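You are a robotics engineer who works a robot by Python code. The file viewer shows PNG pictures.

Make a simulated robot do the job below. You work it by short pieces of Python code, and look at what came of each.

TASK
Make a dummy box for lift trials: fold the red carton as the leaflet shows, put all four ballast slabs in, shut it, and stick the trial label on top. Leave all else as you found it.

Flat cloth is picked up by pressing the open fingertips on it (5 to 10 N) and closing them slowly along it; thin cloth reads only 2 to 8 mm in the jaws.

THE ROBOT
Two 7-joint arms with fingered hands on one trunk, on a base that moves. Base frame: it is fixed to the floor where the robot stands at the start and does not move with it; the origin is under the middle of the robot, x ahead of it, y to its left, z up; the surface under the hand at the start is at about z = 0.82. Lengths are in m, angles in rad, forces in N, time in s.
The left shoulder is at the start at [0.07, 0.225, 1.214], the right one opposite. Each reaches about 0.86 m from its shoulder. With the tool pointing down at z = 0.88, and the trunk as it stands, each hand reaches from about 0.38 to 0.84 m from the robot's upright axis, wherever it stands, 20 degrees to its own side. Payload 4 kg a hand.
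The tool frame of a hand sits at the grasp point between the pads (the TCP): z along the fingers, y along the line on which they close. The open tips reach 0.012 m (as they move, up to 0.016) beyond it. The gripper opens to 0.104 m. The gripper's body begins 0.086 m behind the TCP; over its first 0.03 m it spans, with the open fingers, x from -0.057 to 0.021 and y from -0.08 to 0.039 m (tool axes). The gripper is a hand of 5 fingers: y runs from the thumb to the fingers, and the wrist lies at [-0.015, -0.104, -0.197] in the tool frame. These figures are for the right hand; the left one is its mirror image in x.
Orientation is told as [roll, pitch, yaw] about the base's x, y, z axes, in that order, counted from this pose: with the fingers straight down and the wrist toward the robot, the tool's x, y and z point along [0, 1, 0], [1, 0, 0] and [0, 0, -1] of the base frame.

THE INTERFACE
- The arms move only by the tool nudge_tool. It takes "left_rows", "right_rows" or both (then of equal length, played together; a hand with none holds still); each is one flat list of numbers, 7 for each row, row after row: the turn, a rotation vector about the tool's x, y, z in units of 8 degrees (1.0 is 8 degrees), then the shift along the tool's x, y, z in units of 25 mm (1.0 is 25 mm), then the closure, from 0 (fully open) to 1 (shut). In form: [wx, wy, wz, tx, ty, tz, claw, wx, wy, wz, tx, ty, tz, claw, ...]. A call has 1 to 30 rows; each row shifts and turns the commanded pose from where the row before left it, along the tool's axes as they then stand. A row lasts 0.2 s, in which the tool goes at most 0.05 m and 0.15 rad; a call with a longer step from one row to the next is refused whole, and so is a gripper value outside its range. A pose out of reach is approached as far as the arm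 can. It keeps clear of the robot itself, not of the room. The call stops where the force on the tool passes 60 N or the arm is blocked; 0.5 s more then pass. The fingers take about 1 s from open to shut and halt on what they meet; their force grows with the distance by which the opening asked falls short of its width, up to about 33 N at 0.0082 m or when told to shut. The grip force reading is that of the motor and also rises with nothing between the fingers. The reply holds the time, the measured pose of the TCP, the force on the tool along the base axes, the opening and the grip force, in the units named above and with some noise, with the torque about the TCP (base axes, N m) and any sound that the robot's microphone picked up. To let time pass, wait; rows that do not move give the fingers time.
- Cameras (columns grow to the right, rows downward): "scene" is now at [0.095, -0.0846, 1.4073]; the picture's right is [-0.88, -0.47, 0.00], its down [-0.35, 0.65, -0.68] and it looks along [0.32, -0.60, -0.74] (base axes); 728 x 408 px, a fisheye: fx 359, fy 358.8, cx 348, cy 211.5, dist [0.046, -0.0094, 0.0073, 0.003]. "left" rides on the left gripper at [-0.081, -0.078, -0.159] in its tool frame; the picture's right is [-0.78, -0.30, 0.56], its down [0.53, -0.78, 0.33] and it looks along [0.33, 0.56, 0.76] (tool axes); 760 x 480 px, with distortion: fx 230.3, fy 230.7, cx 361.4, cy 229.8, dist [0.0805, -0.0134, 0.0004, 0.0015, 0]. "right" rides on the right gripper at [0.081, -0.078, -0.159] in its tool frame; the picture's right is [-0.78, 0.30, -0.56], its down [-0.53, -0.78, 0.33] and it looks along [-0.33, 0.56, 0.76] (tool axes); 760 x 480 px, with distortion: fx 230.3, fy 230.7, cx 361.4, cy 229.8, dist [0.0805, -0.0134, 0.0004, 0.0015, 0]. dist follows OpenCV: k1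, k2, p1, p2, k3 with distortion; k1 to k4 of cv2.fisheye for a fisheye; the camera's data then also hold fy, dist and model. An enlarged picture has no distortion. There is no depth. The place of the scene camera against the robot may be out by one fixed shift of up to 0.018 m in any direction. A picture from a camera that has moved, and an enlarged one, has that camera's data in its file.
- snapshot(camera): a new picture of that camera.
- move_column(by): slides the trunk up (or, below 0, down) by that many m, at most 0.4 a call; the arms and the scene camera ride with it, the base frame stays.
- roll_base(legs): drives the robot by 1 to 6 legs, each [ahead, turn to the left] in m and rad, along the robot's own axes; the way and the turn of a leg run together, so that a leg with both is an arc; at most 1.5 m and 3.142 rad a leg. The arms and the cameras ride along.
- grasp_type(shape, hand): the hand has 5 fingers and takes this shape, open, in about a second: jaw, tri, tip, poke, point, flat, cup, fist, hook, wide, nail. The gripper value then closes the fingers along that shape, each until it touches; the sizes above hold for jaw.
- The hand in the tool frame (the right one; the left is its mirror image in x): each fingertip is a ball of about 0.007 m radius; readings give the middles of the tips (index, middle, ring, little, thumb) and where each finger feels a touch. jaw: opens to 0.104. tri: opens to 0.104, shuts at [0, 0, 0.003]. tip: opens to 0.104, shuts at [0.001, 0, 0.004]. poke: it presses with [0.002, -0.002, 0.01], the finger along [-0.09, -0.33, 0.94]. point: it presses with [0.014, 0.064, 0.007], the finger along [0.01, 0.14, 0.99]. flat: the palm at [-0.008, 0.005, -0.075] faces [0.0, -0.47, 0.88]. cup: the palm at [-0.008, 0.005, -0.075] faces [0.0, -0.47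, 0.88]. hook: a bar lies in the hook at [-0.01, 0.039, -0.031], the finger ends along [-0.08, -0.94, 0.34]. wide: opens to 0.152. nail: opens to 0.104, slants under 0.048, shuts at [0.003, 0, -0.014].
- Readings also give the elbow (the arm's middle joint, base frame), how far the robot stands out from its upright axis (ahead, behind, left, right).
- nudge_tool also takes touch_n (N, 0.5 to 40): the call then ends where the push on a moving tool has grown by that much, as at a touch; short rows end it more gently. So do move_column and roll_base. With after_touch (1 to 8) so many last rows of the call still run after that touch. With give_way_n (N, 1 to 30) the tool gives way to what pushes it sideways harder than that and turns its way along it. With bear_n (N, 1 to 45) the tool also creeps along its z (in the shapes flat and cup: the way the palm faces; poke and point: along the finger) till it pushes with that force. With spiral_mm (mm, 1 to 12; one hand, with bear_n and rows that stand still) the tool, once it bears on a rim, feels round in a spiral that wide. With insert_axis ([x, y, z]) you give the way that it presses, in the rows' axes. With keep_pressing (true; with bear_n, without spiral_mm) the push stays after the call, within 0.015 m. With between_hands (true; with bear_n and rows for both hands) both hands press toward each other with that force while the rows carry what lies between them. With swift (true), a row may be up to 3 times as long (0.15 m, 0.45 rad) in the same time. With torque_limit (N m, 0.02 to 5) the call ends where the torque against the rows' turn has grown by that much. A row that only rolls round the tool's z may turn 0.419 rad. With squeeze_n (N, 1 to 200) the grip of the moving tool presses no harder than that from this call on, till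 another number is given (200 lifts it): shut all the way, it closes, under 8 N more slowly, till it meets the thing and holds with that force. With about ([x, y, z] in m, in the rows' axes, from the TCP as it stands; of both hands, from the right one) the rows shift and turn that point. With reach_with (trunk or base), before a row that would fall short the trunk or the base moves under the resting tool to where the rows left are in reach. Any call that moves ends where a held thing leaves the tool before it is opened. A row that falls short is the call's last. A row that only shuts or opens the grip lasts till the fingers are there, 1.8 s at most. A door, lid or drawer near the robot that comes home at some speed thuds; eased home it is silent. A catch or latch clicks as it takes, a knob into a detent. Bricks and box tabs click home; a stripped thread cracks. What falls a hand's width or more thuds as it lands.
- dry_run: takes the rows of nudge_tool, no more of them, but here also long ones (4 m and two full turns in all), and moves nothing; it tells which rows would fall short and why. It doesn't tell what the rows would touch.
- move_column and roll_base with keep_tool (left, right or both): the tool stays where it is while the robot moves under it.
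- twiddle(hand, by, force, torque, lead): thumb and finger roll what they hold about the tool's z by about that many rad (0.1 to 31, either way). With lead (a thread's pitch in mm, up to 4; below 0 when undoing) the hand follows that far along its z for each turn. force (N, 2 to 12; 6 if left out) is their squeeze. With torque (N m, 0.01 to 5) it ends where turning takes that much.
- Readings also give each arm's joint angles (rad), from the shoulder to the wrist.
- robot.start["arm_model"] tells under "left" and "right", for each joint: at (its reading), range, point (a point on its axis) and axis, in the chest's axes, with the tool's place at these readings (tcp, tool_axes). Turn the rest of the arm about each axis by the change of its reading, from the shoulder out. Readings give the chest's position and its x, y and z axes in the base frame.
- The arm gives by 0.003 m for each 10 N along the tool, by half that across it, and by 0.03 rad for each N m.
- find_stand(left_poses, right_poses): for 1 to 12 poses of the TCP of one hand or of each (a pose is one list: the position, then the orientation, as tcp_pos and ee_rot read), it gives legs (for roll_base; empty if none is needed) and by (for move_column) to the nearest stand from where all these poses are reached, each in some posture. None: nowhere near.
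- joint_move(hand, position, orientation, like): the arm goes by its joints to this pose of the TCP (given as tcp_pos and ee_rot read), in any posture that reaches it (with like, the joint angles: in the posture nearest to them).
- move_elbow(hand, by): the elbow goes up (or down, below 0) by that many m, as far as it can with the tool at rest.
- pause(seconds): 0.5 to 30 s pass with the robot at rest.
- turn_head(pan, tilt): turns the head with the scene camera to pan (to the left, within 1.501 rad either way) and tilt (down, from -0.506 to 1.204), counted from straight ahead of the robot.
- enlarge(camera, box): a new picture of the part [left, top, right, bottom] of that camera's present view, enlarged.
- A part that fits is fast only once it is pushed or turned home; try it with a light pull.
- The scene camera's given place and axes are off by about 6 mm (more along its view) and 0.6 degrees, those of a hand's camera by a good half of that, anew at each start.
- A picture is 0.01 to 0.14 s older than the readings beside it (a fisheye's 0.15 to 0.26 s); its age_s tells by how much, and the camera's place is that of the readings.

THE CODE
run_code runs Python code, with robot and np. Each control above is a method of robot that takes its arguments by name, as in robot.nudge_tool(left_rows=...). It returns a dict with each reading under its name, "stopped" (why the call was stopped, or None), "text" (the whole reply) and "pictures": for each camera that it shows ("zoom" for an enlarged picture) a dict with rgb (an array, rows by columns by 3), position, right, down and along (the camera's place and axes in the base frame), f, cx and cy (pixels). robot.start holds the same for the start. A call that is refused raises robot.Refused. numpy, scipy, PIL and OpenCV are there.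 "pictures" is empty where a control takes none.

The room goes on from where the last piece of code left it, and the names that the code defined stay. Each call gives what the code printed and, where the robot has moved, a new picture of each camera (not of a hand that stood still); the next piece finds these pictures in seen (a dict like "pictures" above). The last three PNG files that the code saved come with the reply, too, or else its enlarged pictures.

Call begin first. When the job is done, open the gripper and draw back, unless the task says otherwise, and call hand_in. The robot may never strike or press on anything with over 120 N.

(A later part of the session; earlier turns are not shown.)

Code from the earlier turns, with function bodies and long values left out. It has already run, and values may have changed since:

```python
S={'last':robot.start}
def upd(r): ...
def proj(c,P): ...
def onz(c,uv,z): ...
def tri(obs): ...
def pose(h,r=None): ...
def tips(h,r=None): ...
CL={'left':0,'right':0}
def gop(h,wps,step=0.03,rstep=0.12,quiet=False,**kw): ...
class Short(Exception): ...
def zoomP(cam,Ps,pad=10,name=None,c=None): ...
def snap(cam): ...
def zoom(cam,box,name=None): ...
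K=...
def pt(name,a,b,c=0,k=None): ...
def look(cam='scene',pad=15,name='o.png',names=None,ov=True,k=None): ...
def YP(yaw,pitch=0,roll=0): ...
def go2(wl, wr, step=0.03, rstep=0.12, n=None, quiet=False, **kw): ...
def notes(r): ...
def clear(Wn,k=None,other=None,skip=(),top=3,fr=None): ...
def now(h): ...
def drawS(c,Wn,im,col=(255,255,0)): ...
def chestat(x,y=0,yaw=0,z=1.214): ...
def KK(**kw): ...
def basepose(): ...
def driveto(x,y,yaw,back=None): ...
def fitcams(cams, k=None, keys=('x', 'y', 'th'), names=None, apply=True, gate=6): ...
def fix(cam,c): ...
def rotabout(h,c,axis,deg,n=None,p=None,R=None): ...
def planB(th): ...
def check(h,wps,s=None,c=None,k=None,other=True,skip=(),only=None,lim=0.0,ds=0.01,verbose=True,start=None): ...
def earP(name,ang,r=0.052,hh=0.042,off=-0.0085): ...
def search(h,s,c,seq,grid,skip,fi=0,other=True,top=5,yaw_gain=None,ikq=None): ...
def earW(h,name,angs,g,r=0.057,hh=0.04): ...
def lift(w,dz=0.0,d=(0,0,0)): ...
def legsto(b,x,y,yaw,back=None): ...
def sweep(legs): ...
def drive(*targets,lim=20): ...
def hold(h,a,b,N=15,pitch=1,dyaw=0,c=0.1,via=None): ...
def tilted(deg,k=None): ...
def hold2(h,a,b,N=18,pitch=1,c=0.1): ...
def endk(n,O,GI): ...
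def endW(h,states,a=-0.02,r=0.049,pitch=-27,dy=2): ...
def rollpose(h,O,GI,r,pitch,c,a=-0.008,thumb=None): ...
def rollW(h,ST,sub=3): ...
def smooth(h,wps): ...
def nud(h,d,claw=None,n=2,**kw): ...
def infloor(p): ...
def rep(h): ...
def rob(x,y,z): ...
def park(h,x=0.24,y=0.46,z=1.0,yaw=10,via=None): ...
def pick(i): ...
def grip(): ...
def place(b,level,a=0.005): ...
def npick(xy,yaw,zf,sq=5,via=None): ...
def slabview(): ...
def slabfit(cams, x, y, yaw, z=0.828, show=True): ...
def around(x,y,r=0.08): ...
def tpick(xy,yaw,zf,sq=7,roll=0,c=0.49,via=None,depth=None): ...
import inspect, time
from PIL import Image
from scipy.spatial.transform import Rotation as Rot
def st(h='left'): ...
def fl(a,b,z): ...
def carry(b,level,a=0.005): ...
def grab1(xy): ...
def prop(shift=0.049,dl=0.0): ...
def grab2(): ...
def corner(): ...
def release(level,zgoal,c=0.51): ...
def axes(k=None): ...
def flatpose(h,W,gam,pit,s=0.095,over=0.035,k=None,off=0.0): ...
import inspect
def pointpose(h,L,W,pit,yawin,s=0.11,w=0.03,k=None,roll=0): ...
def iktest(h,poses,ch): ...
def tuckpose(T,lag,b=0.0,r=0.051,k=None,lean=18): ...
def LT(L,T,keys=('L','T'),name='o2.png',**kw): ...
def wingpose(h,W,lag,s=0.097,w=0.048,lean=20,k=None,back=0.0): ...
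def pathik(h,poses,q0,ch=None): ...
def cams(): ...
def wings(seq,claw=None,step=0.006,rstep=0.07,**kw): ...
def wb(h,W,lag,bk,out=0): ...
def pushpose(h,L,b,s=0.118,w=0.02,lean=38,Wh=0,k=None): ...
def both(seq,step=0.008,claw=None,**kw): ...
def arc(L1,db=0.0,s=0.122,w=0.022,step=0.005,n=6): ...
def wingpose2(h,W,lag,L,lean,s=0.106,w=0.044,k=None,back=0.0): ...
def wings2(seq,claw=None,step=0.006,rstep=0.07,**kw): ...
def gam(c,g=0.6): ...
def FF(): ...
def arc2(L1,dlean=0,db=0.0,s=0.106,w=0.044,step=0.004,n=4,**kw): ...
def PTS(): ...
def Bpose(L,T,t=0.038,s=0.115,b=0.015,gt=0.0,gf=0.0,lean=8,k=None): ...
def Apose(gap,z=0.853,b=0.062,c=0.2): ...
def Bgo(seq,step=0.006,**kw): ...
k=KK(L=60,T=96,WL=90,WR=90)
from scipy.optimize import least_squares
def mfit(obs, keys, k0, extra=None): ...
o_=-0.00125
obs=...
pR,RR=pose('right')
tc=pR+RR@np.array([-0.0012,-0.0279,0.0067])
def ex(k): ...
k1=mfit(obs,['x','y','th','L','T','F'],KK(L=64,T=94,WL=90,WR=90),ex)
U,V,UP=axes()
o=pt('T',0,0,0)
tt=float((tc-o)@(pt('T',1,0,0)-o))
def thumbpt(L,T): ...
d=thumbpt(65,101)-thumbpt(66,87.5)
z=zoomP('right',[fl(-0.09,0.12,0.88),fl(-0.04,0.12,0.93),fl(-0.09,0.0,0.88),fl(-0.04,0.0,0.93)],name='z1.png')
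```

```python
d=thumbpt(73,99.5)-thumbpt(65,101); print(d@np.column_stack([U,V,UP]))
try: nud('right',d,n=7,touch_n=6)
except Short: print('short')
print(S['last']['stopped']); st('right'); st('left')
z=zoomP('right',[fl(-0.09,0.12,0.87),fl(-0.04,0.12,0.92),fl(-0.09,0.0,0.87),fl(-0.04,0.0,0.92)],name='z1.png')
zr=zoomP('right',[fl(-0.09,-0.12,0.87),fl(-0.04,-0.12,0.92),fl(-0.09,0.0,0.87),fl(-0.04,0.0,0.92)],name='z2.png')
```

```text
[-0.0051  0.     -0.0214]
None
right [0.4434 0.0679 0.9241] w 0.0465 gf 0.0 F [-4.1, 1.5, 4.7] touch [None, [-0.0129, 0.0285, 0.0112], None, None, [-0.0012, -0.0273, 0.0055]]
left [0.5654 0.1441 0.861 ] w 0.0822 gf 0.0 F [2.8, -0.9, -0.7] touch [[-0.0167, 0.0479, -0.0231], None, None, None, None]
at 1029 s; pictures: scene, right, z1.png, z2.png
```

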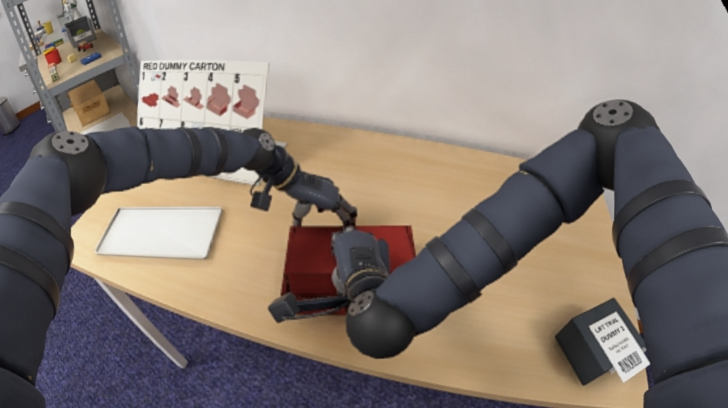

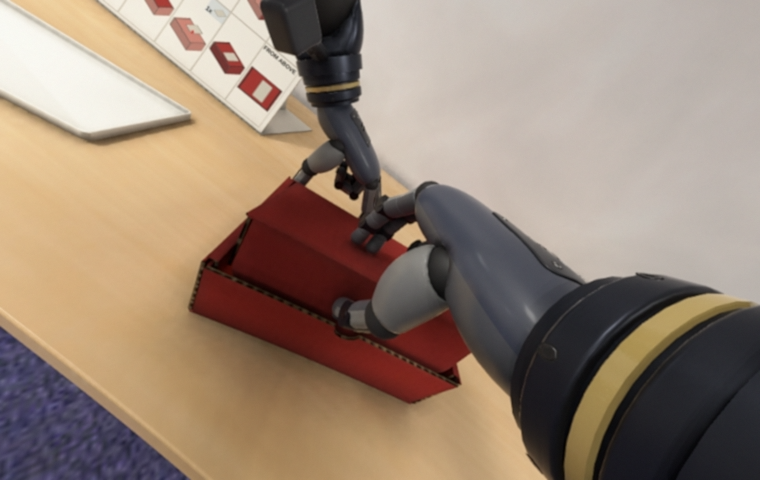

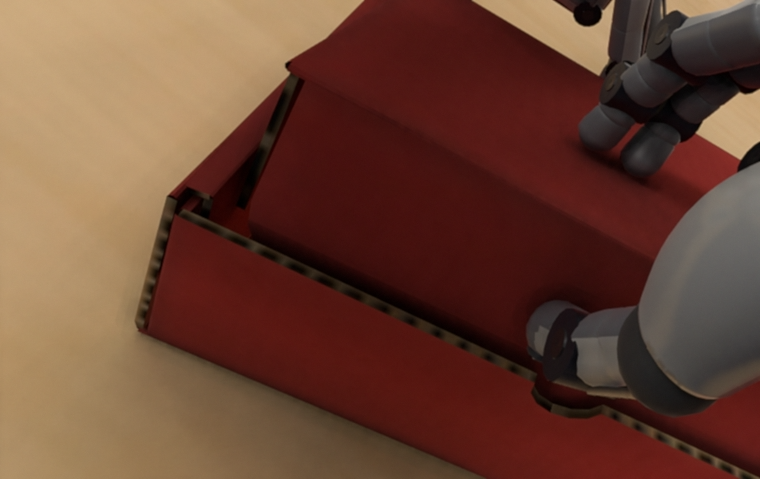

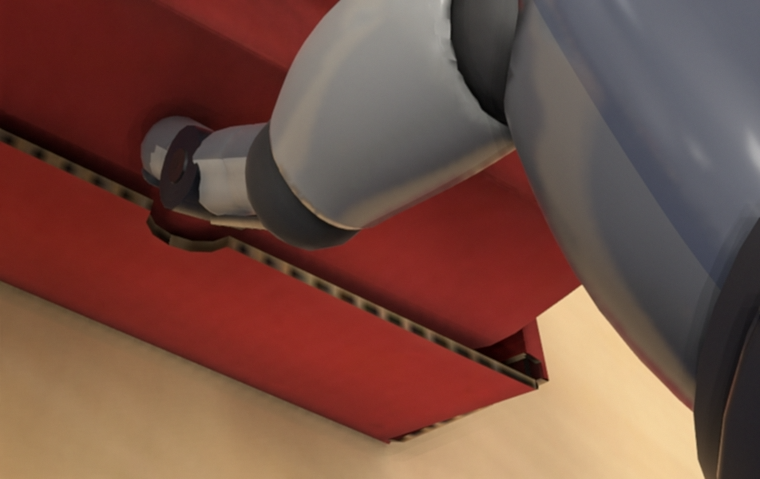

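```python
p,R=pose('right'); c0=CL['right']; print(c0)
fo=lambda c: np.array([0,0.059-0.052*c,0.004])
Pf=p+R@fo(c0); print(infloor(Pf))
def Rpit(deg): return Rot.from_rotvec(V*np.radians(deg)).as_matrix()@R
w=[]
for dz,dp,c in [(-0.002,3,0.51),(-0.005,8,0.46),(-0.008,14,0.42),(-0.011,20,0.40)]:
    Rn=Rpit(dp); w.append((Pf+UP*dz-U*(-dz*0.2)-Rn@fo(c),Rn,c))
    print(infloor(w[-1][0]+Rn@np.array([0,-0.06+0.052*c,0.003])))
try: gop('right',w,step=0.004,rstep=0.06)
except Short: print('short')
st('left')
z=zoomP('right',[fl(-0.09,0.12,0.87),fl(-0.04,0.12,0.92),fl(-0.09,0.0,0.87),fl(-0.04,0.0,0.92)],name='z1.png')
```

```text
0.5639232778487991
[-0.0217  0.0169  0.1104]
[-0.0849  0.0167  0.0882]
[-0.0921  0.0167  0.0895]
[-0.0981  0.0167  0.0933]
[-0.1013  0.0167  0.0981]
  right [0.434  0.0654 0.9231] rpy [ 8.3 -1.4 16.8] F [0.4 1.6 2.2] w 0.0633 tri touch [None, [-0.0128, 0.041, 0.0123], None, None, None]
left [0.5664 0.144  0.8595] w 0.0821 gf 0.0 F [1.6, -0.3, 0.4] touch [[-0.0172, 0.0493, -0.0239], None, None, None, None]
at 1031 s; pictures: scene, right, z1.png
```

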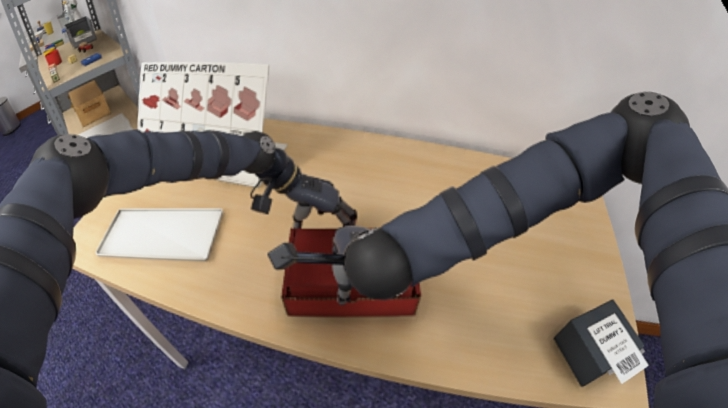

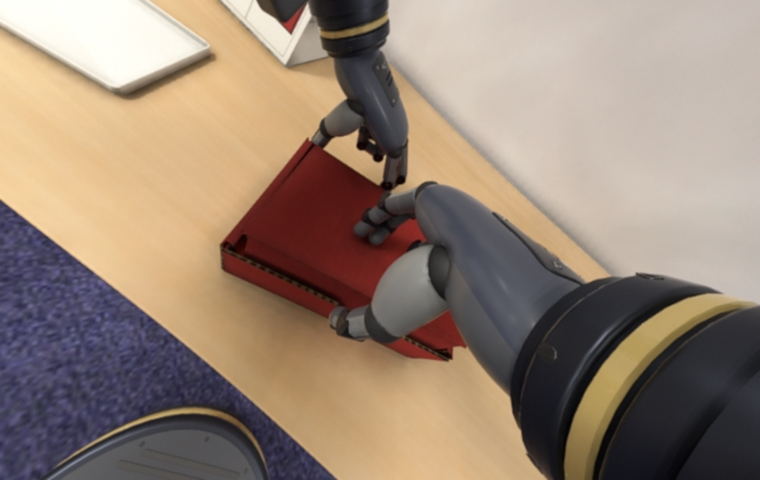

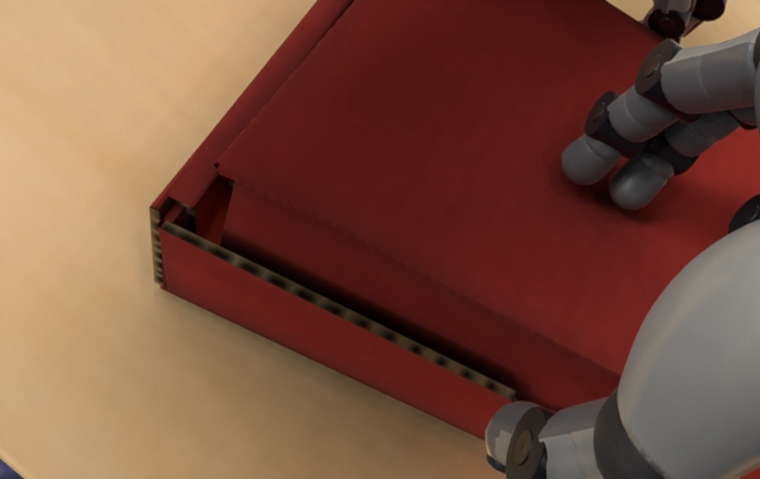

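```python
try: nud('right',-UP*0.026-U*0.004,n=8,touch_n=6)
except Short: print('short')
print(S['last']['stopped']); notes(S['last']); st('right'); st('left')
print([infloor(t) for t in tips('right')[[0,1,4]]])
z=zoomP('right',[fl(-0.09,0.12,0.87),fl(-0.04,0.12,0.92),fl(-0.09,0.0,0.87),fl(-0.04,0.0,0.92)],name='z1.png')
zl=zoomP('left',[fl(-0.09,0.13,0.88),fl(0.08,0.12,0.89),fl(-0.09,-0.05,0.88),fl(0.0,0.1,0.93)],name='z3.png')
```

```text
stopped in row 8 (right hand): the force on the tool changed by as much as was asked; the commanded pose now lies on the row's line, as far along as the tool got
right [0.4321 0.0634 0.9008] w 0.0616 gf 0.0 F [0.3, -0.4, 0.0] touch [None, [-0.0129, 0.0369, 0.0121], None, None, None]
left [0.5661 0.1439 0.8596] w 0.0832 gf 0.0 F [-0.3, -0.2, -0.7] touch [[-0.0171, 0.0471, -0.0244], None, None, None, None]
[array([-0.025 ,  0.0248,  0.0785]), array([-0.0262,  0.0072,  0.076 ]), array([-0.1017,  0.0146,  0.0758])]
at 1033 s; pictures: scene, right, z1.png, z3.png
```

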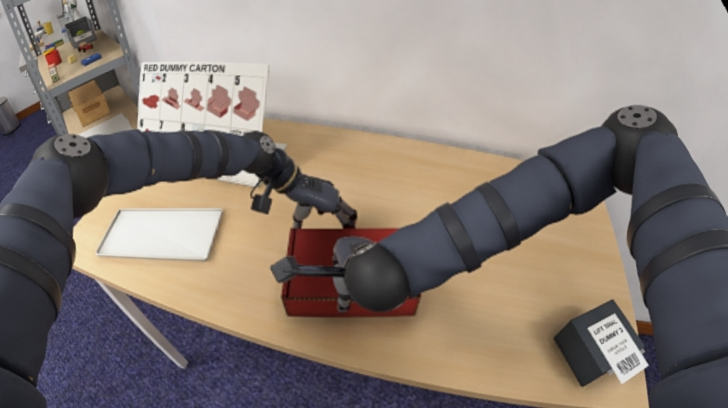

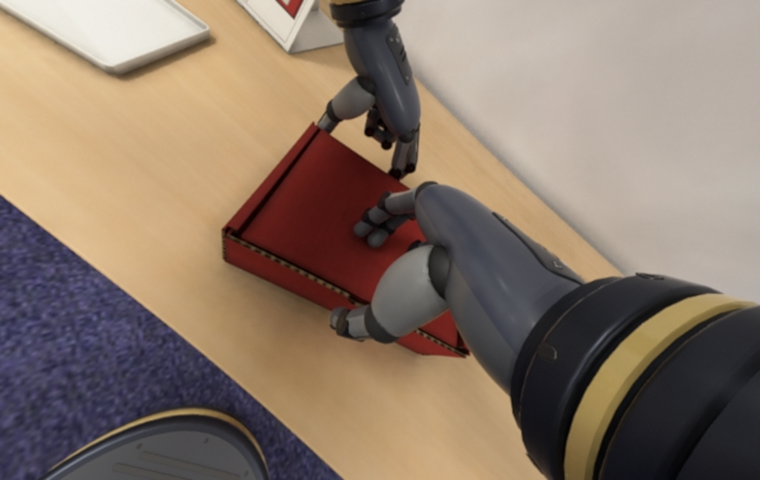

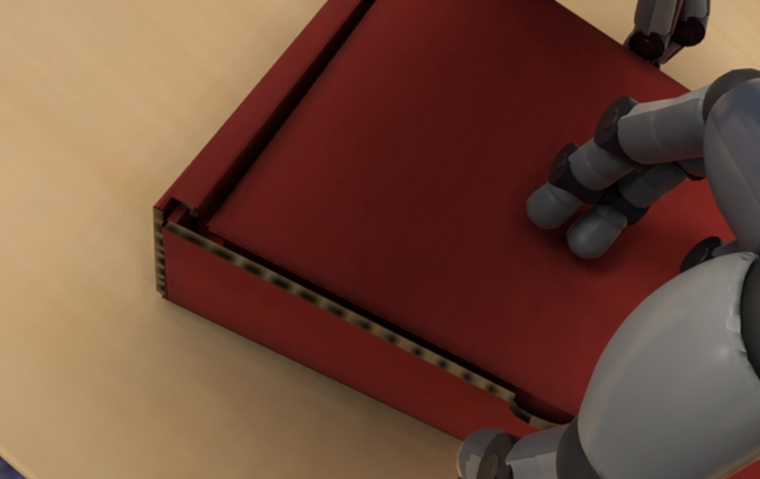

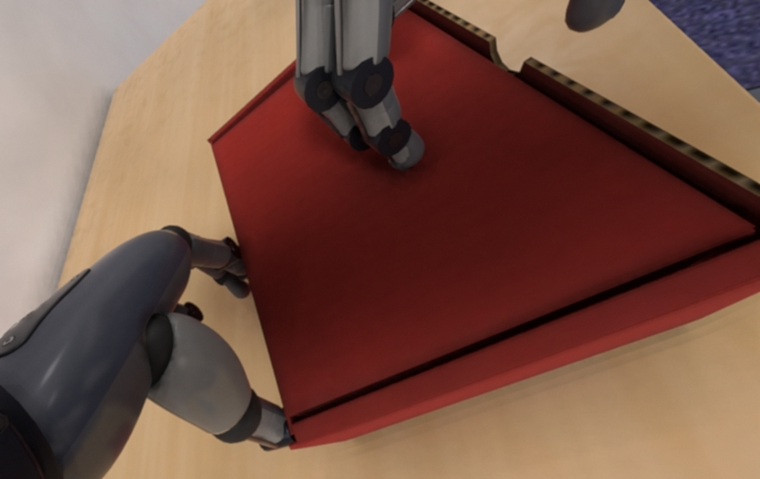

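```python
try: nud('right',-UP*0.002,n=2)
except Short: print('short')
upd(robot.pause(seconds=5)); st('right')
nud('right',UP*0.006,n=3); upd(robot.pause(seconds=1)); st('right')
nud('right',UP*0.04,n=3)
nud('left',U*0.012,n=2)
zl=zoomP('left',[fl(-0.09,0.13,0.88),fl(0.08,0.12,0.89),fl(-0.09,-0.05,0.88),fl(0.0,0.1,0.93)],name='z3.png')
upd(robot.pause(seconds=5))
zl=zoomP('left',[fl(-0.09,0.13,0.88),fl(0.08,0.12,0.89),fl(-0.09,-0.05,0.88),fl(0.0,0.1,0.93)],name='z4.png')
```

```text
right [0.4303 0.0631 0.9015] w 0.0624 gf 0.1 F [-0.6, 0.0, 4.1] touch [None, [-0.0133, 0.0381, 0.0126], None, None, None]
right [0.4315 0.0624 0.9062] w 0.0619 gf 0.0 F [-0.1, 0.2, -0.3] touch None
at 1048 s; pictures: scene, right, left, z3.png, z4.png
```

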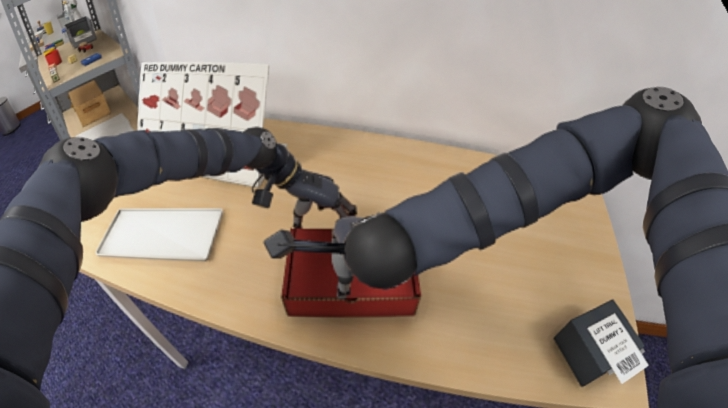

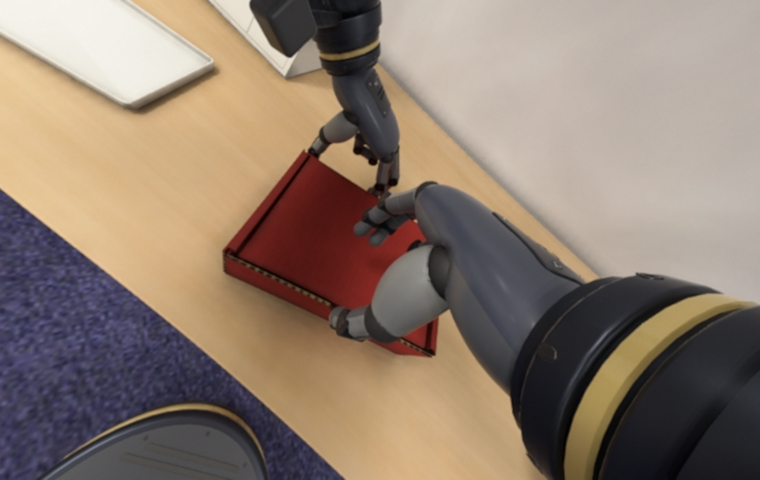

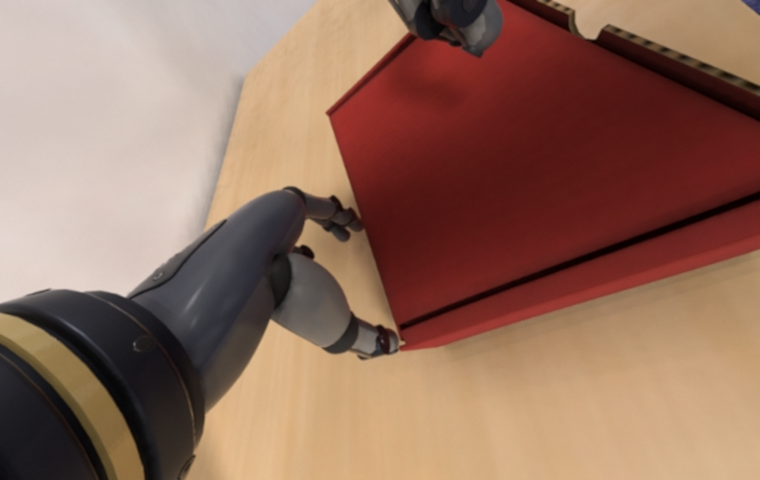

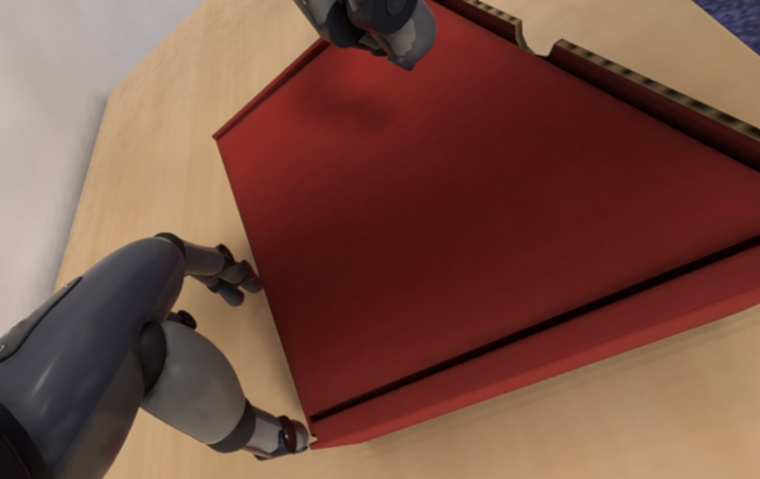

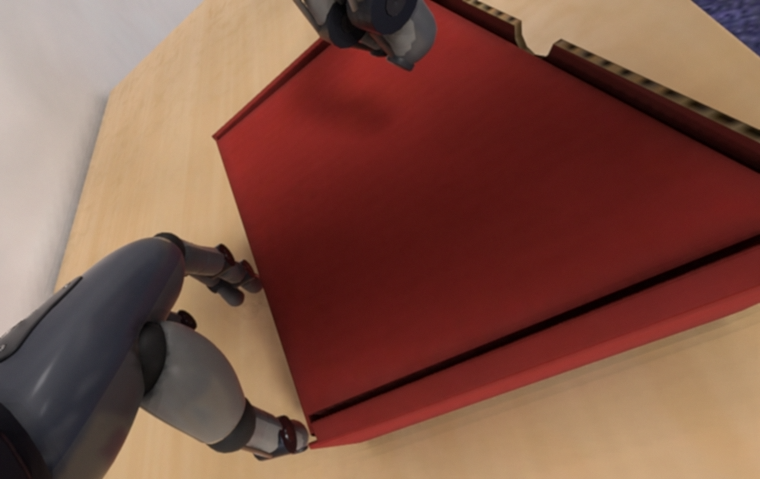

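```python
K.update(L=89,T=88,WL=90,WR=90)
pl,Rl=pose('left')
wl_=[(pl+U*0.01+UP*0.07,Rl),(fl(0.05,0.25,0.97),YP(K['th']-85,-10,0)),(fl(-0.02,0.33,0.97),YP(K['th']-80,-20,0))]
wr_=[(fl(-0.06,-0.10,1.02),YP(K['th'],0,10)),(np.array([0.46,-0.28,1.03]),YP(K['th'],0,0)),(np.array([0.44,-0.45,1.0]),YP(20,0,0))]
print(check('left',wl_,lim=5),check('right',wr_,lim=10))
gop('right',[w+(0.5,) for w in wr_[:2]],step=0.03)
gop('left',[w+(0.5,) for w in wl_],step=0.03)
gop('right',[w+(0.5,) for w in wr_[2:]],step=0.03)
def PTS(): return [pt('floor',a,b,c) for a in (-0.09,0.09) for b in (-0.125,0.125) for c in (0,0.08)]
fitcams([zoomP('left',PTS()),zoomP('scene',PTS())],keys=('x','y','th'))
look('left',name='o2.png'); look('scene',name='o1.png',ov=False)
LBP=[np.array([x,y,z_]) for x,y in [(0.33,-0.35),(0.50,-0.35),(0.5,-0.49),(0.33,-0.49)] for z_ in (0.84,0.91)]
zr=zoomP('right',LBP,name='z1.png')
```

```text
check left ik -0.0 [(7.5, 'index', 'B'), (7.5, 'index', 'L'), (11.1, 'thumb', 'EBL'), (11.4, 'thumb', 'WL')]
check right ik -0.7 [(42.1, 'middleT', 'L'), (49.4, 'thumbT', 'T'), (52.3, 'thumbT', 'F'), (78.9, 'indexT', 'label')]
True True
  right [ 0.461  -0.2777  1.0316] rpy [ 0.3  0.  17.1] F [ 0.2 -0.  -0.4] w 0.0513 tri touch None
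  left [0.3826 0.3766 0.9676] rpy [  0.  -20.1 -63.5] F [-0.2  0.  -1.2] w 0.0514 tri touch None
  right [ 0.4388 -0.4492  1.0012] rpy [ 0.1 -0.2 19.9] F [-0.8 -0.6  0. ] w 0.0513 tri touch None
{'x': 0.4928, 'y': 0.069, 'th': 16.5755} med 1.42
at 1056 s; pictures: scene, right, left, o2.png, o1.png, z1.png
```

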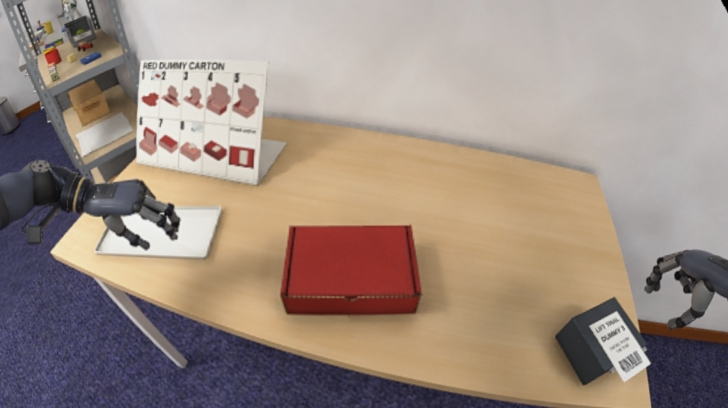

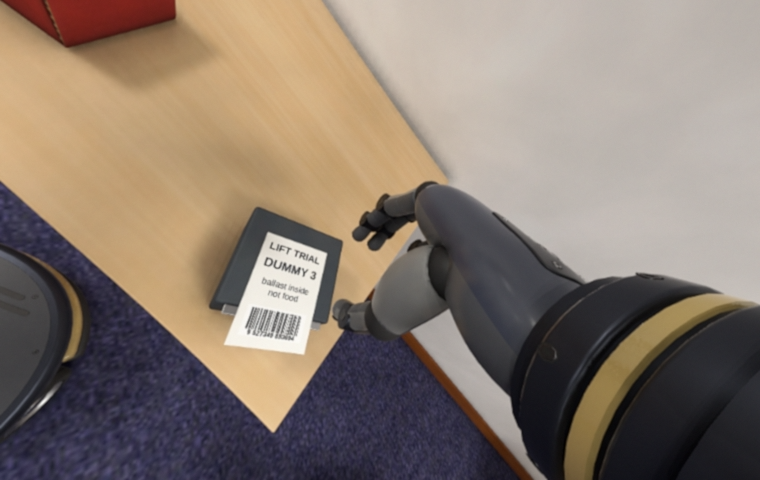

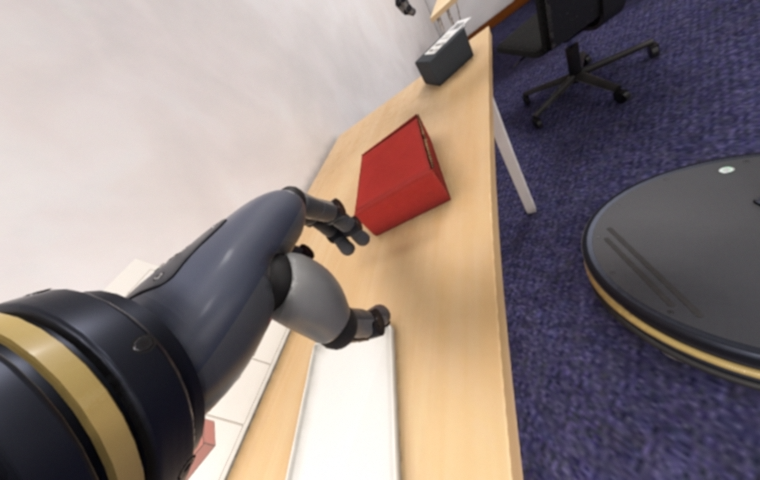

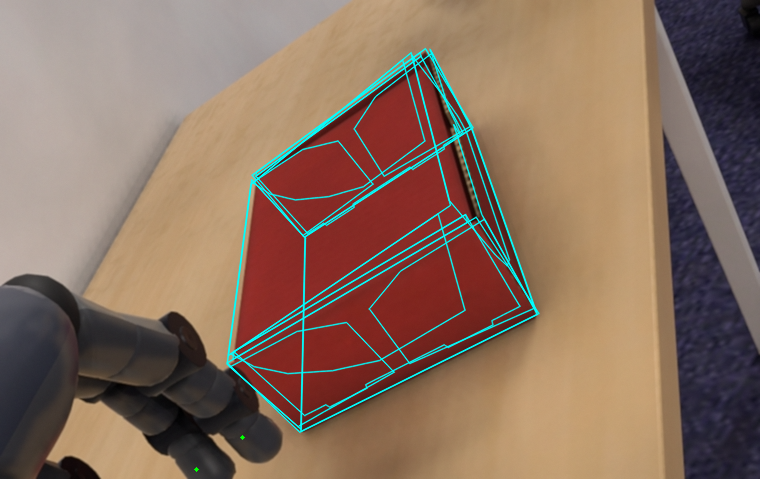

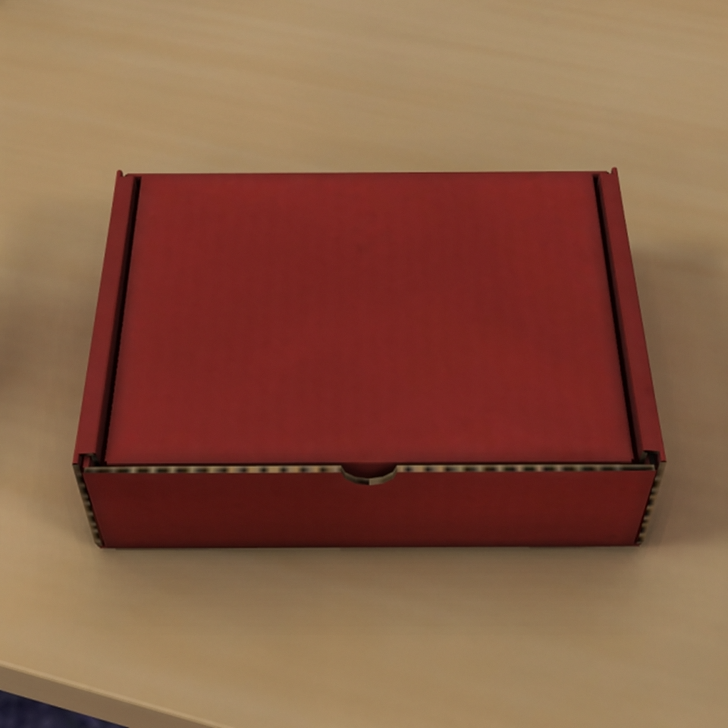

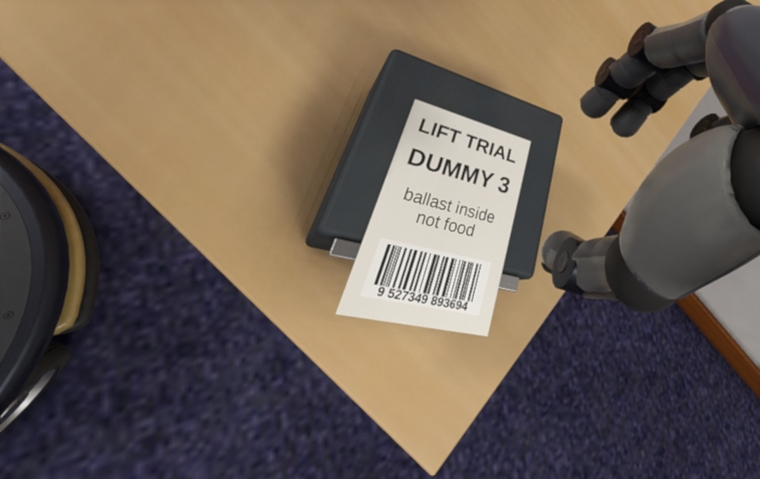

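```python
upd(robot.turn_head(pan=0.35,tilt=0.55))
c=snap('scene'); Image.fromarray(c['rgb']).save('s.png')
```

```text
at 1057 s; pictures: scene, s.png
```

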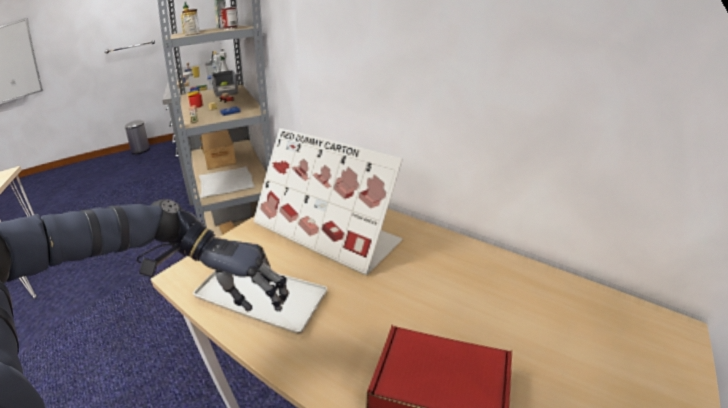

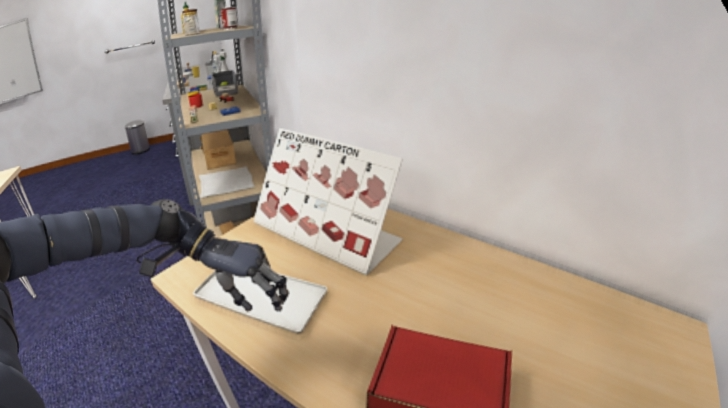

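```python
zt=zoom('scene',[316,205,380,269],name='z1.png')
```

```text
at 1057 s; pictures: z1.png
```

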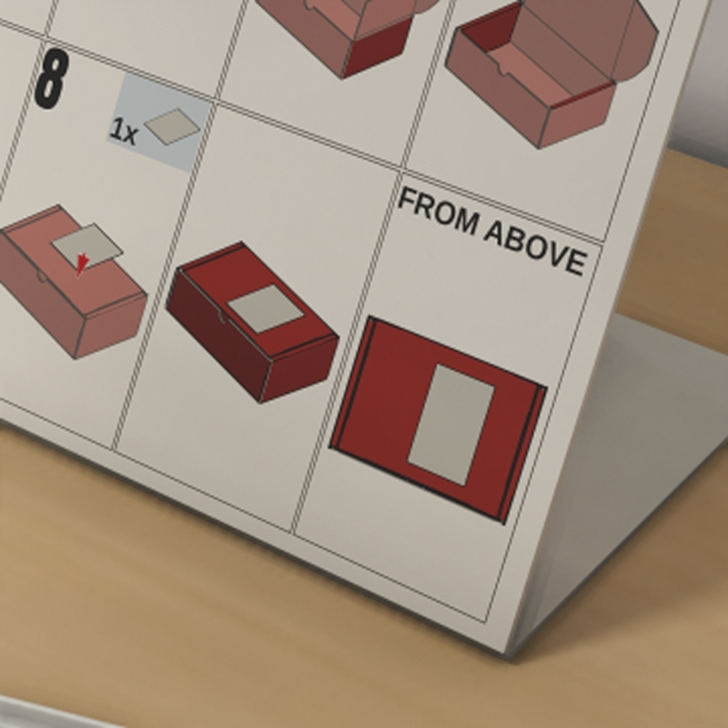

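```python
import cv2
src=np.float32([[369,316],[548,387],[505,524],[329,447]])
dst=np.float32([[0,0],[232,0],[232,158],[0,158]])
H=cv2.getPerspectiveTransform(src,dst)
lab=np.float32([[[436,363],[495,386],[465,486],[407,461]]])
q=cv2.perspectiveTransform(lab,H)[0]; print(q,q.mean(0)-np.array([116,79]))
src2=np.float32([[177,268],[243,242],[339,337],[272,362]])
H2=cv2.getPerspectiveTransform(src2,np.float32([[0,158],[0,0],[232,0],[232,158]]))
q=cv2.perspectiveTransform(np.float32([[[228,304],[274,284],[304,315],[258,334]]]),H2)[0]; print(q,q.mean(0)-np.array([116,79]))
Hs=np.array([[3,0,40],[0,3,40],[0,0,1.]])@H
Image.fromarray(cv2.warpPerspective(zt['rgb'],Hs,(776,554),flags=cv2.INTER_CUBIC)).save('z2.png')
```

```text
[[ 96.821   21.4396]
 [172.6519  20.6883]
 [173.9661 136.8507]
 [ 98.2974 136.9098]] [19.4341 -0.0279]
[[ 98.8433 132.7478]
 [ 94.8119  19.4128]
 [169.7288  21.6671]
 [172.5479 133.2974]] [17.983  -2.2187]
at 1057 s; pictures: z2.png
```

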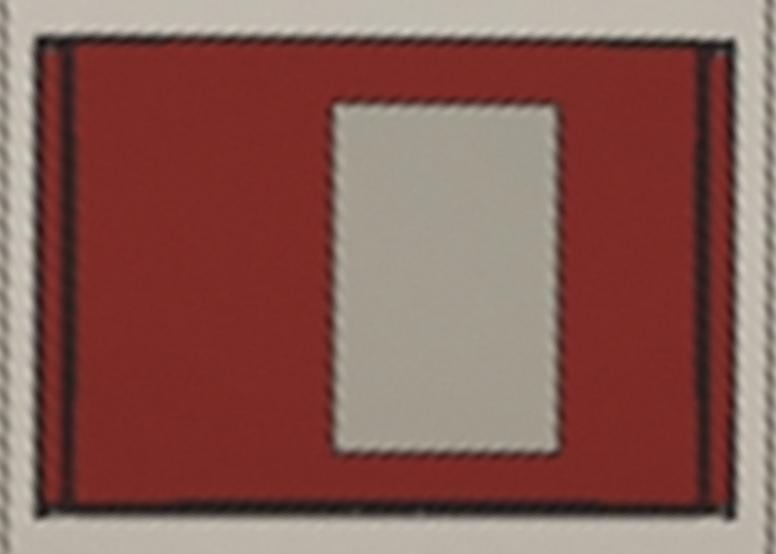

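```python
upd(robot.turn_head(pan=-0.75,tilt=0.85))
zs=zoomP('scene',LBP,name='z1.png'); zr=zoomP('right',LBP,name='z2.png')
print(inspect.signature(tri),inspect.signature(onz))
```

```text
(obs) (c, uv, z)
at 1059 s; pictures: scene, z1.png, z2.png
```

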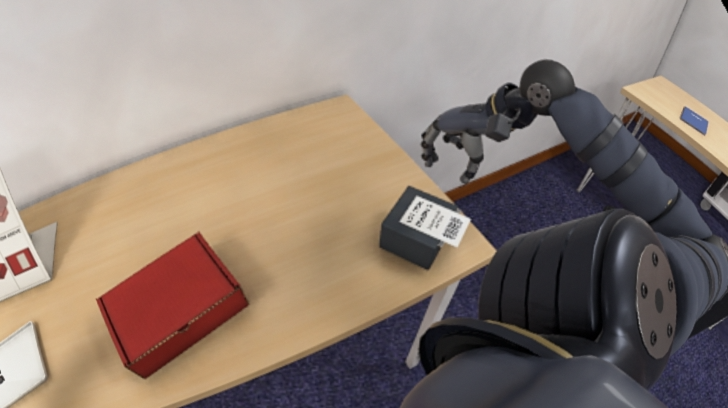

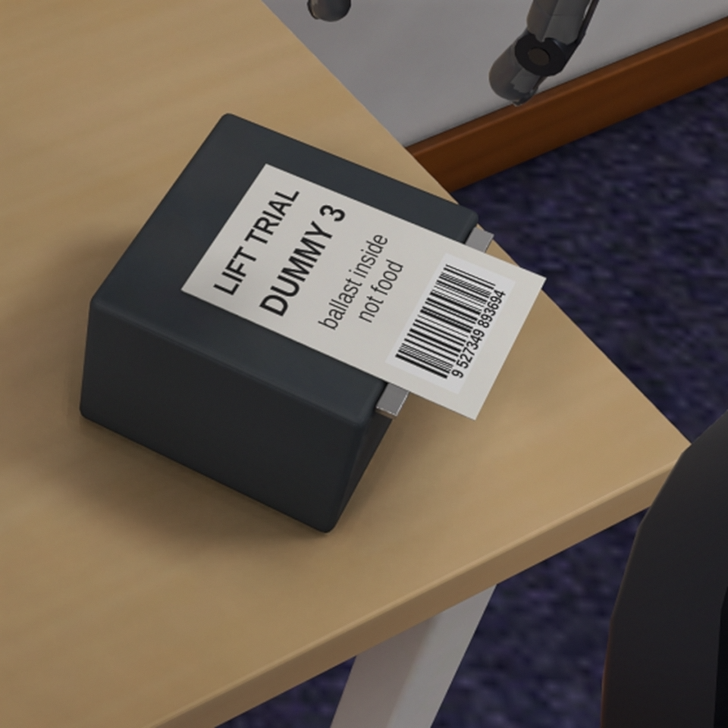

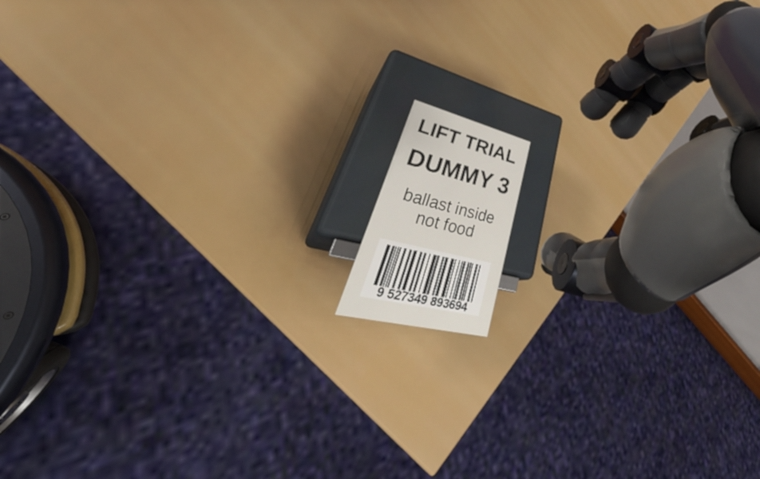

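```python
def tri2(obs):
    A=np.zeros((3,3)); b=np.zeros(3); Ls=[]
    for c,uv in obs:
        p0=np.array(onz(c,uv,0.80)); p1=np.array(onz(c,uv,0.95))
        p0=np.append(p0[:2],0.80); p1=np.append(p1[:2],0.95); d=(p1-p0)/np.linalg.norm(p1-p0)
        M=np.eye(3)-np.outer(d,d); A+=M; b+=M@p0; Ls.append((M,p0))
    x=np.linalg.solve(A,b); return x,max(np.linalg.norm(M@(x-p)) for M,p in Ls)*1000
prs={'FL':((181,288),(415,99)),'FR':((267,164),(531,141)),'NR':((546,277),(488,336)),'NL':((474,420),(335,314)),'barL':((394,417),(329,255)),'barR':((494,234),(517,291))}
LC={}
for n_,(a,b) in prs.items():
    x,e=tri2([(zs,a),(zr,b)]); LC[n_]=x; print(n_,x,round(e,1))
ax=(LC['FL']+LC['FR']-LC['NL']-LC['NR'])/2; print('len',np.linalg.norm(ax),'w',np.linalg.norm(LC['FL']-LC['FR']),np.linalg.norm(LC['NL']-LC['NR']),'yaw',np.degrees(np.arctan2(ax[1],ax[0])))
NE=(LC['NL']+LC['NR'])/2; la=ax/np.linalg.norm(ax); la[2]=0; la/=np.linalg.norm(la)
print('overhang',((LC['barL']+LC['barR'])/2-NE)@la)
U,V,UP=axes()
def Rlab(d,tilt=0,lean=0):
    d=np.array([d[0],d[1],0]); d/=np.linalg.norm(d); t=np.radians(tilt)
    z=d*np.cos(t)-UP*np.sin(t); y=d*np.sin(t)+UP*np.cos(t)
    return np.column_stack([np.cross(y,z),y,z])@Rot.from_rotvec([0,np.radians(lean),0]).as_matrix()
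for lean in (0,20):
  pk=[(NE-la*0.04,Rlab(la,0,lean)),(NE+la*0.008,Rlab(la,0,lean)),(NE+UP*0.05,Rlab(la,0,lean))]
  pl_=[(fl(-0.05,-0.02,0.97),Rlab(U,10,lean)),(fl(-0.045,-0.02,0.922),Rlab(U,18,lean))]
  for back in (0,0.08,0.16):
    for zc in (1.214,1.10):
        bx,by,_=basepose(); ch=chestat(bx-back*U[0],by-back*U[1],16.2,zc)
        for q0 in ([0.3,0.5,-0.7,2.0,-0.9,-1.5,1.9],):
            e,dq,mg,Q=pathik('right',pk+pl_,np.array(q0),ch)
            print(lean,back,zc,round(e,1),round(mg,2),Q[1].round(2),Q[-1].round(2))
```

```text
FL [ 0.4445 -0.3695  0.9012] 0.1
FR [ 0.483  -0.4325  0.9016] 0.4
NR [ 0.3888 -0.4911  0.9014] 0.4
NL [ 0.3498 -0.428   0.9002] 0.2
barL [ 0.3641 -0.4058  0.8979] 0.1
barR [ 0.415  -0.4885  0.9002] 0.5
len 0.11119065411706928 w 0.07384496274161523 0.07416561822191008 yaw 31.78657049034873
overhang 0.023776333105005376
0 0 1.214 58.6 0.12 [-0.81  1.28 -0.58  1.56 -2.07 -1.89  2.88] [-0.18  0.14 -0.75  1.85 -2.01 -0.79  1.84]
0 0 1.1 107.4 0.12 [-1.03  1.27 -0.2   1.74 -2.08 -1.89  2.88] [-0.04  0.19 -0.85  2.17 -1.54 -0.84  1.29]
0 0.08 1.214 48.4 0.12 [-0.06  1.34 -1.28  1.52 -1.88 -1.89  2.88] [ 0.32  0.32 -1.12  1.68 -1.54 -1.12  1.79]
0 0.08 1.1 70.1 0.12 [-1.03  1.52 -0.23  1.78 -1.87 -1.89  2.88] [ 0.26  0.25 -0.89  1.98 -1.34 -0.94  1.36]
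0 0.16 1.214 47.3 0.12 [ 0.65  1.26 -1.97  1.44 -1.67 -1.89  2.88] [ 1.    0.3  -1.86  1.44 -0.94 -1.54  2.09]
0 0.16 1.1 162.5 0.12 [-1.03  1.71 -0.19  1.8  -1.66 -1.83  2.88] [-1.03  2.45  0.65  2.18 -0.39 -1.07  2.34]
20 0 1.214 92.3 0.12 [-0.62  1.44 -0.86  1.54 -2.18 -1.89  2.88] [-0.09  0.39 -0.78  1.9  -2.01 -0.63  2.24]
20 0 1.1 93.1 0.12 [ 0.68  1.76 -2.11  1.84 -2.18 -1.89  2.88] [ 0.92  0.68 -1.77  2.23 -1.16 -1.42  1.88]
20 0.08 1.214 86.4 0.12 [ 0.58  1.4  -2.    1.5  -2.   -1.89  2.88] [ 1.04  0.49 -2.04  1.71 -1.15 -1.49  2.32]
20 0.08 1.1 85.6 0.12 [-0.37  1.7  -0.98  1.79 -1.98 -1.89  2.88] [ 0.75  0.65 -1.4   2.03 -1.14 -1.08  1.92]
20 0.16 1.214 88.6 0.12 [ 1.01  1.26 -2.41  1.43 -1.8  -1.89  2.88] [ 1.13  0.4  -2.05  1.46 -1.05 -1.38  2.5 ]
20 0.16 1.1 139.7 0.12 [-1.03  1.82 -0.28  1.74 -1.78 -1.89  2.88] [-1.03  2.45  0.59  2.11 -0.64 -0.96  2.62]
at 1059 s; pictures: none, as the robot has not moved
```

```python
NE[2]=0.905
seeds=[[0.3,0.5,-0.7,2.0,-0.9,-1.5,1.9],[0.0,0.8,-0.5,1.8,1.2,1.5,-0.5],[0.5,0.8,-1.0,1.8,2.0,1.3,-1.2],[-0.2,0.6,-0.2,1.6,-1.8,-1.3,2.0]]
def best(h,poses,ch):
    o=[pathik(h,poses,np.array(s_),ch) for s_ in seeds]
    o.sort(key=lambda x:(round(max(x[0],1.0)),x[1]>0.8,-x[2])); return o[0]
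t0=time.time()
for lean in (0,-15,-30):
  pk=[(NE-la*0.04,Rlab(la,0,lean)),(NE+la*0.008,Rlab(la,0,lean)),(NE+UP*0.05,Rlab(la,0,lean))]
  pl_=[(fl(-0.05,-0.02,0.97),Rlab(U,10,lean)),(fl(-0.045,-0.02,0.922),Rlab(U,18,lean))]
  for (bx,by,hd,zc) in [(-0.004,-0.067,16.2,1.214),(-0.12,-0.10,16.2,1.214),(-0.12,-0.10,16.2,1.12),(-0.12,-0.10,-10,1.12),(-0.12,-0.20,10,1.12),(-0.12,-0.30,10,1.12)]:
    ch=chestat(bx,by,hd,zc)
    a=best('right',pk,ch); b=best('right',pl_,ch)
    print(lean,(bx,by,hd,zc),'pick',round(a[0],1),round(a[2],2),a[3][1].round(1),'place',round(b[0],1),round(b[2],2),b[3][1].round(1))
print(time.time()-t0)
```

```text
0 (-0.004, -0.067, 16.2, 1.214) pick 0.3 0.12 [-0.9  1.  -0.1  1.4  0.8  1.8  0.2] place 0.1 0.61 [-0.1  0.3 -0.9  1.9  1.3  1.  -1.4]
0 (-0.12, -0.1, 16.2, 1.214) pick 0.1 0.17 [-0.3  1.2 -0.7  1.3  1.   1.7  0.2] place 0.0 0.74 [ 0.5  0.3 -1.3  1.6  1.8  1.2 -1.3]
0 (-0.12, -0.1, 16.2, 1.12) pick 8.1 0.12 [ 1.2  1.5 -2.4  1.6  1.4  1.9  0. ] place 0.1 0.65 [ 0.4  0.3 -0.9  1.8  1.8  0.9 -1.7]
0 (-0.12, -0.1, -10, 1.12) pick 0.1 0.78 [ 0.4  1.  -0.9  1.5  0.7  1.1  0.4] place 0.0 0.33 [ 0.7 -0.1 -1.4  1.4  1.9  1.  -1.4]
0 (-0.12, -0.2, 10, 1.12) pick 0.0 0.48 [-0.2  1.3 -0.7  1.8  1.1  1.4 -0.2] place 0.1 0.38 [ 0.7 -0.  -1.3  1.4  1.9  1.2 -1.5]
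0 (-0.12, -0.3, 10, 1.12) pick 0.0 0.42 [-0.1  1.  -0.7  1.9  1.   1.1 -0.4] place 8.6 0.12 [ 1.  -0.3 -1.6  1.  -1.  -1.3  1.8]
-15 (-0.004, -0.067, 16.2, 1.214) pick 15.1 0.12 [-0.9  1.  -0.2  1.5  1.   1.8 -0.1] place 0.0 0.5 [ 0.2  0.2 -1.3  1.7 -1.6 -1.5  1.5]
-15 (-0.12, -0.1, 16.2, 1.214) pick 0.0 0.21 [-0.4  1.1 -0.6  1.4  1.2  1.7 -0.1] place 0.1 0.58 [ 0.5  0.2 -1.2  1.5 -1.4 -1.4  1.7]
-15 (-0.12, -0.1, 16.2, 1.12) pick 10.7 0.12 [ 0.8  1.5 -2.1  1.8  1.5  1.9 -0.3] place 0.0 0.61 [ 0.5  0.2 -1.1  1.7 -1.3 -1.3  1.4]
-15 (-0.12, -0.1, -10, 1.12) pick 0.0 0.73 [ 0.2  1.  -0.8  1.6  0.9  1.  -0. ] place 0.1 0.18 [ 0.7 -0.2 -1.4  1.3  1.9  1.2 -1.6]
-15 (-0.12, -0.2, 10, 1.12) pick 0.1 0.42 [-0.2  1.2 -0.7  1.9  1.2  1.4 -0.5] place 0.1 0.22 [ 0.7 -0.2 -1.3  1.3  1.8  1.3 -1.7]
-15 (-0.12, -0.3, 10, 1.12) pick 0.0 0.34 [-0.2  0.8 -0.6  2.  -2.1 -1.1  2.5] place 42.8 0.12 [ 1.  -0.3 -1.6  1.1 -0.9 -1.4  1.7]
-30 (-0.004, -0.067, 16.2, 1.214) pick 10.7 0.12 [-0.9  1.  -0.3  1.6 -2.  -1.8  2.8] place 0.1 0.32 [ 0.3  0.1 -1.2  1.6 -1.7 -1.7  1.4]
-30 (-0.12, -0.1, 16.2, 1.214) pick 0.0 0.24 [-0.5  1.  -0.5  1.6  1.3  1.6 -0.4] place 0.1 0.4 [ 0.5  0.  -1.2  1.3 -1.5 -1.6  1.5]
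-30 (-0.12, -0.1, 16.2, 1.12) pick 0.2 0.12 [-0.9  0.8  0.2  1.9 -2.  -1.2  2.8] place 0.1 0.45 [ 0.6  0.  -1.1  1.5 -1.4 -1.5  1.2]
-30 (-0.12, -0.1, -10, 1.12) pick 0.0 0.61 [ 0.1  0.9 -0.7  1.7  1.1  1.  -0.4] place 18.9 0.12 [ 0.8 -0.3 -1.6  1.2  2.   1.5 -1.7]
-30 (-0.12, -0.2, 10, 1.12) pick 0.1 0.34 [-0.4  0.9 -0.4  2.  -1.9 -1.2  2.4] place 9.3 0.12 [ 0.9 -0.3 -1.6  1.1 -1.  -1.7  1.5]
-30 (-0.12, -0.3, 10, 1.12) pick 0.0 0.32 [-0.2  0.7 -0.6  2.  -2.  -1.1  2.2] place 78.0 0.12 [ 1.  -0.3 -1.6  1.1 -0.9 -1.5  1.5]
20.694896697998047
at 1059 s; pictures: none, as the robot has not moved
```

```python
pl,Rl=pose('left'); pr,Rr=pose('right')
wl_=[(np.array([0.40,0.36,1.06]),YP(K['th']-50,-10,0))]
wr_=[(np.array([0.46,-0.45,1.08]),YP(10,-10,0))]
assert check('left',wl_,lim=20) and check('right',wr_,lim=20)
go2([w+(0.5,) for w in wl_],[w+(0.5,) for w in wr_],step=0.03,quiet=True)
bx,by,_=basepose()
drive((bx-0.12*U[0],by-0.12*U[1],-6))
print(basepose(),pose('left')[0],pose('right')[0],S['last']['right_joint angles'])
upd(robot.turn_head(pan=-0.3,tilt=0.75))
```

```text
check left ik -0.0 [(137.4, 'thumbT', 'table'), (138.2, 'thumbT', 'tray'), (191.1, 'indexT', 'GL'), (191.1, 'indexT', 'OL')]
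check right ik -0.0 [(89.4, 'thumbT', 'label'), (90.9, 'thumbT', 'printer'), (179.9, 'thumbT', 'table'), (350.0, 'arm', 'other')]
sweep (147.2, 'thumbT', 'L') [[0.0, 0.01], [-0.12, 0.0], [0.0, -0.39]]
base -0.124 -0.106 -5.8 None
(np.float64(-0.12425442807549536), np.float64(-0.10587226786855732), -0.10100000000000003) [0.4148 0.1416 1.06  ] [ 0.1677 -0.6326  1.0808] [2.231, 2.185, -1.749, 2.278, 1.353, -1.293, 0.195]
at 1065 s; pictures: scene, right, left
```

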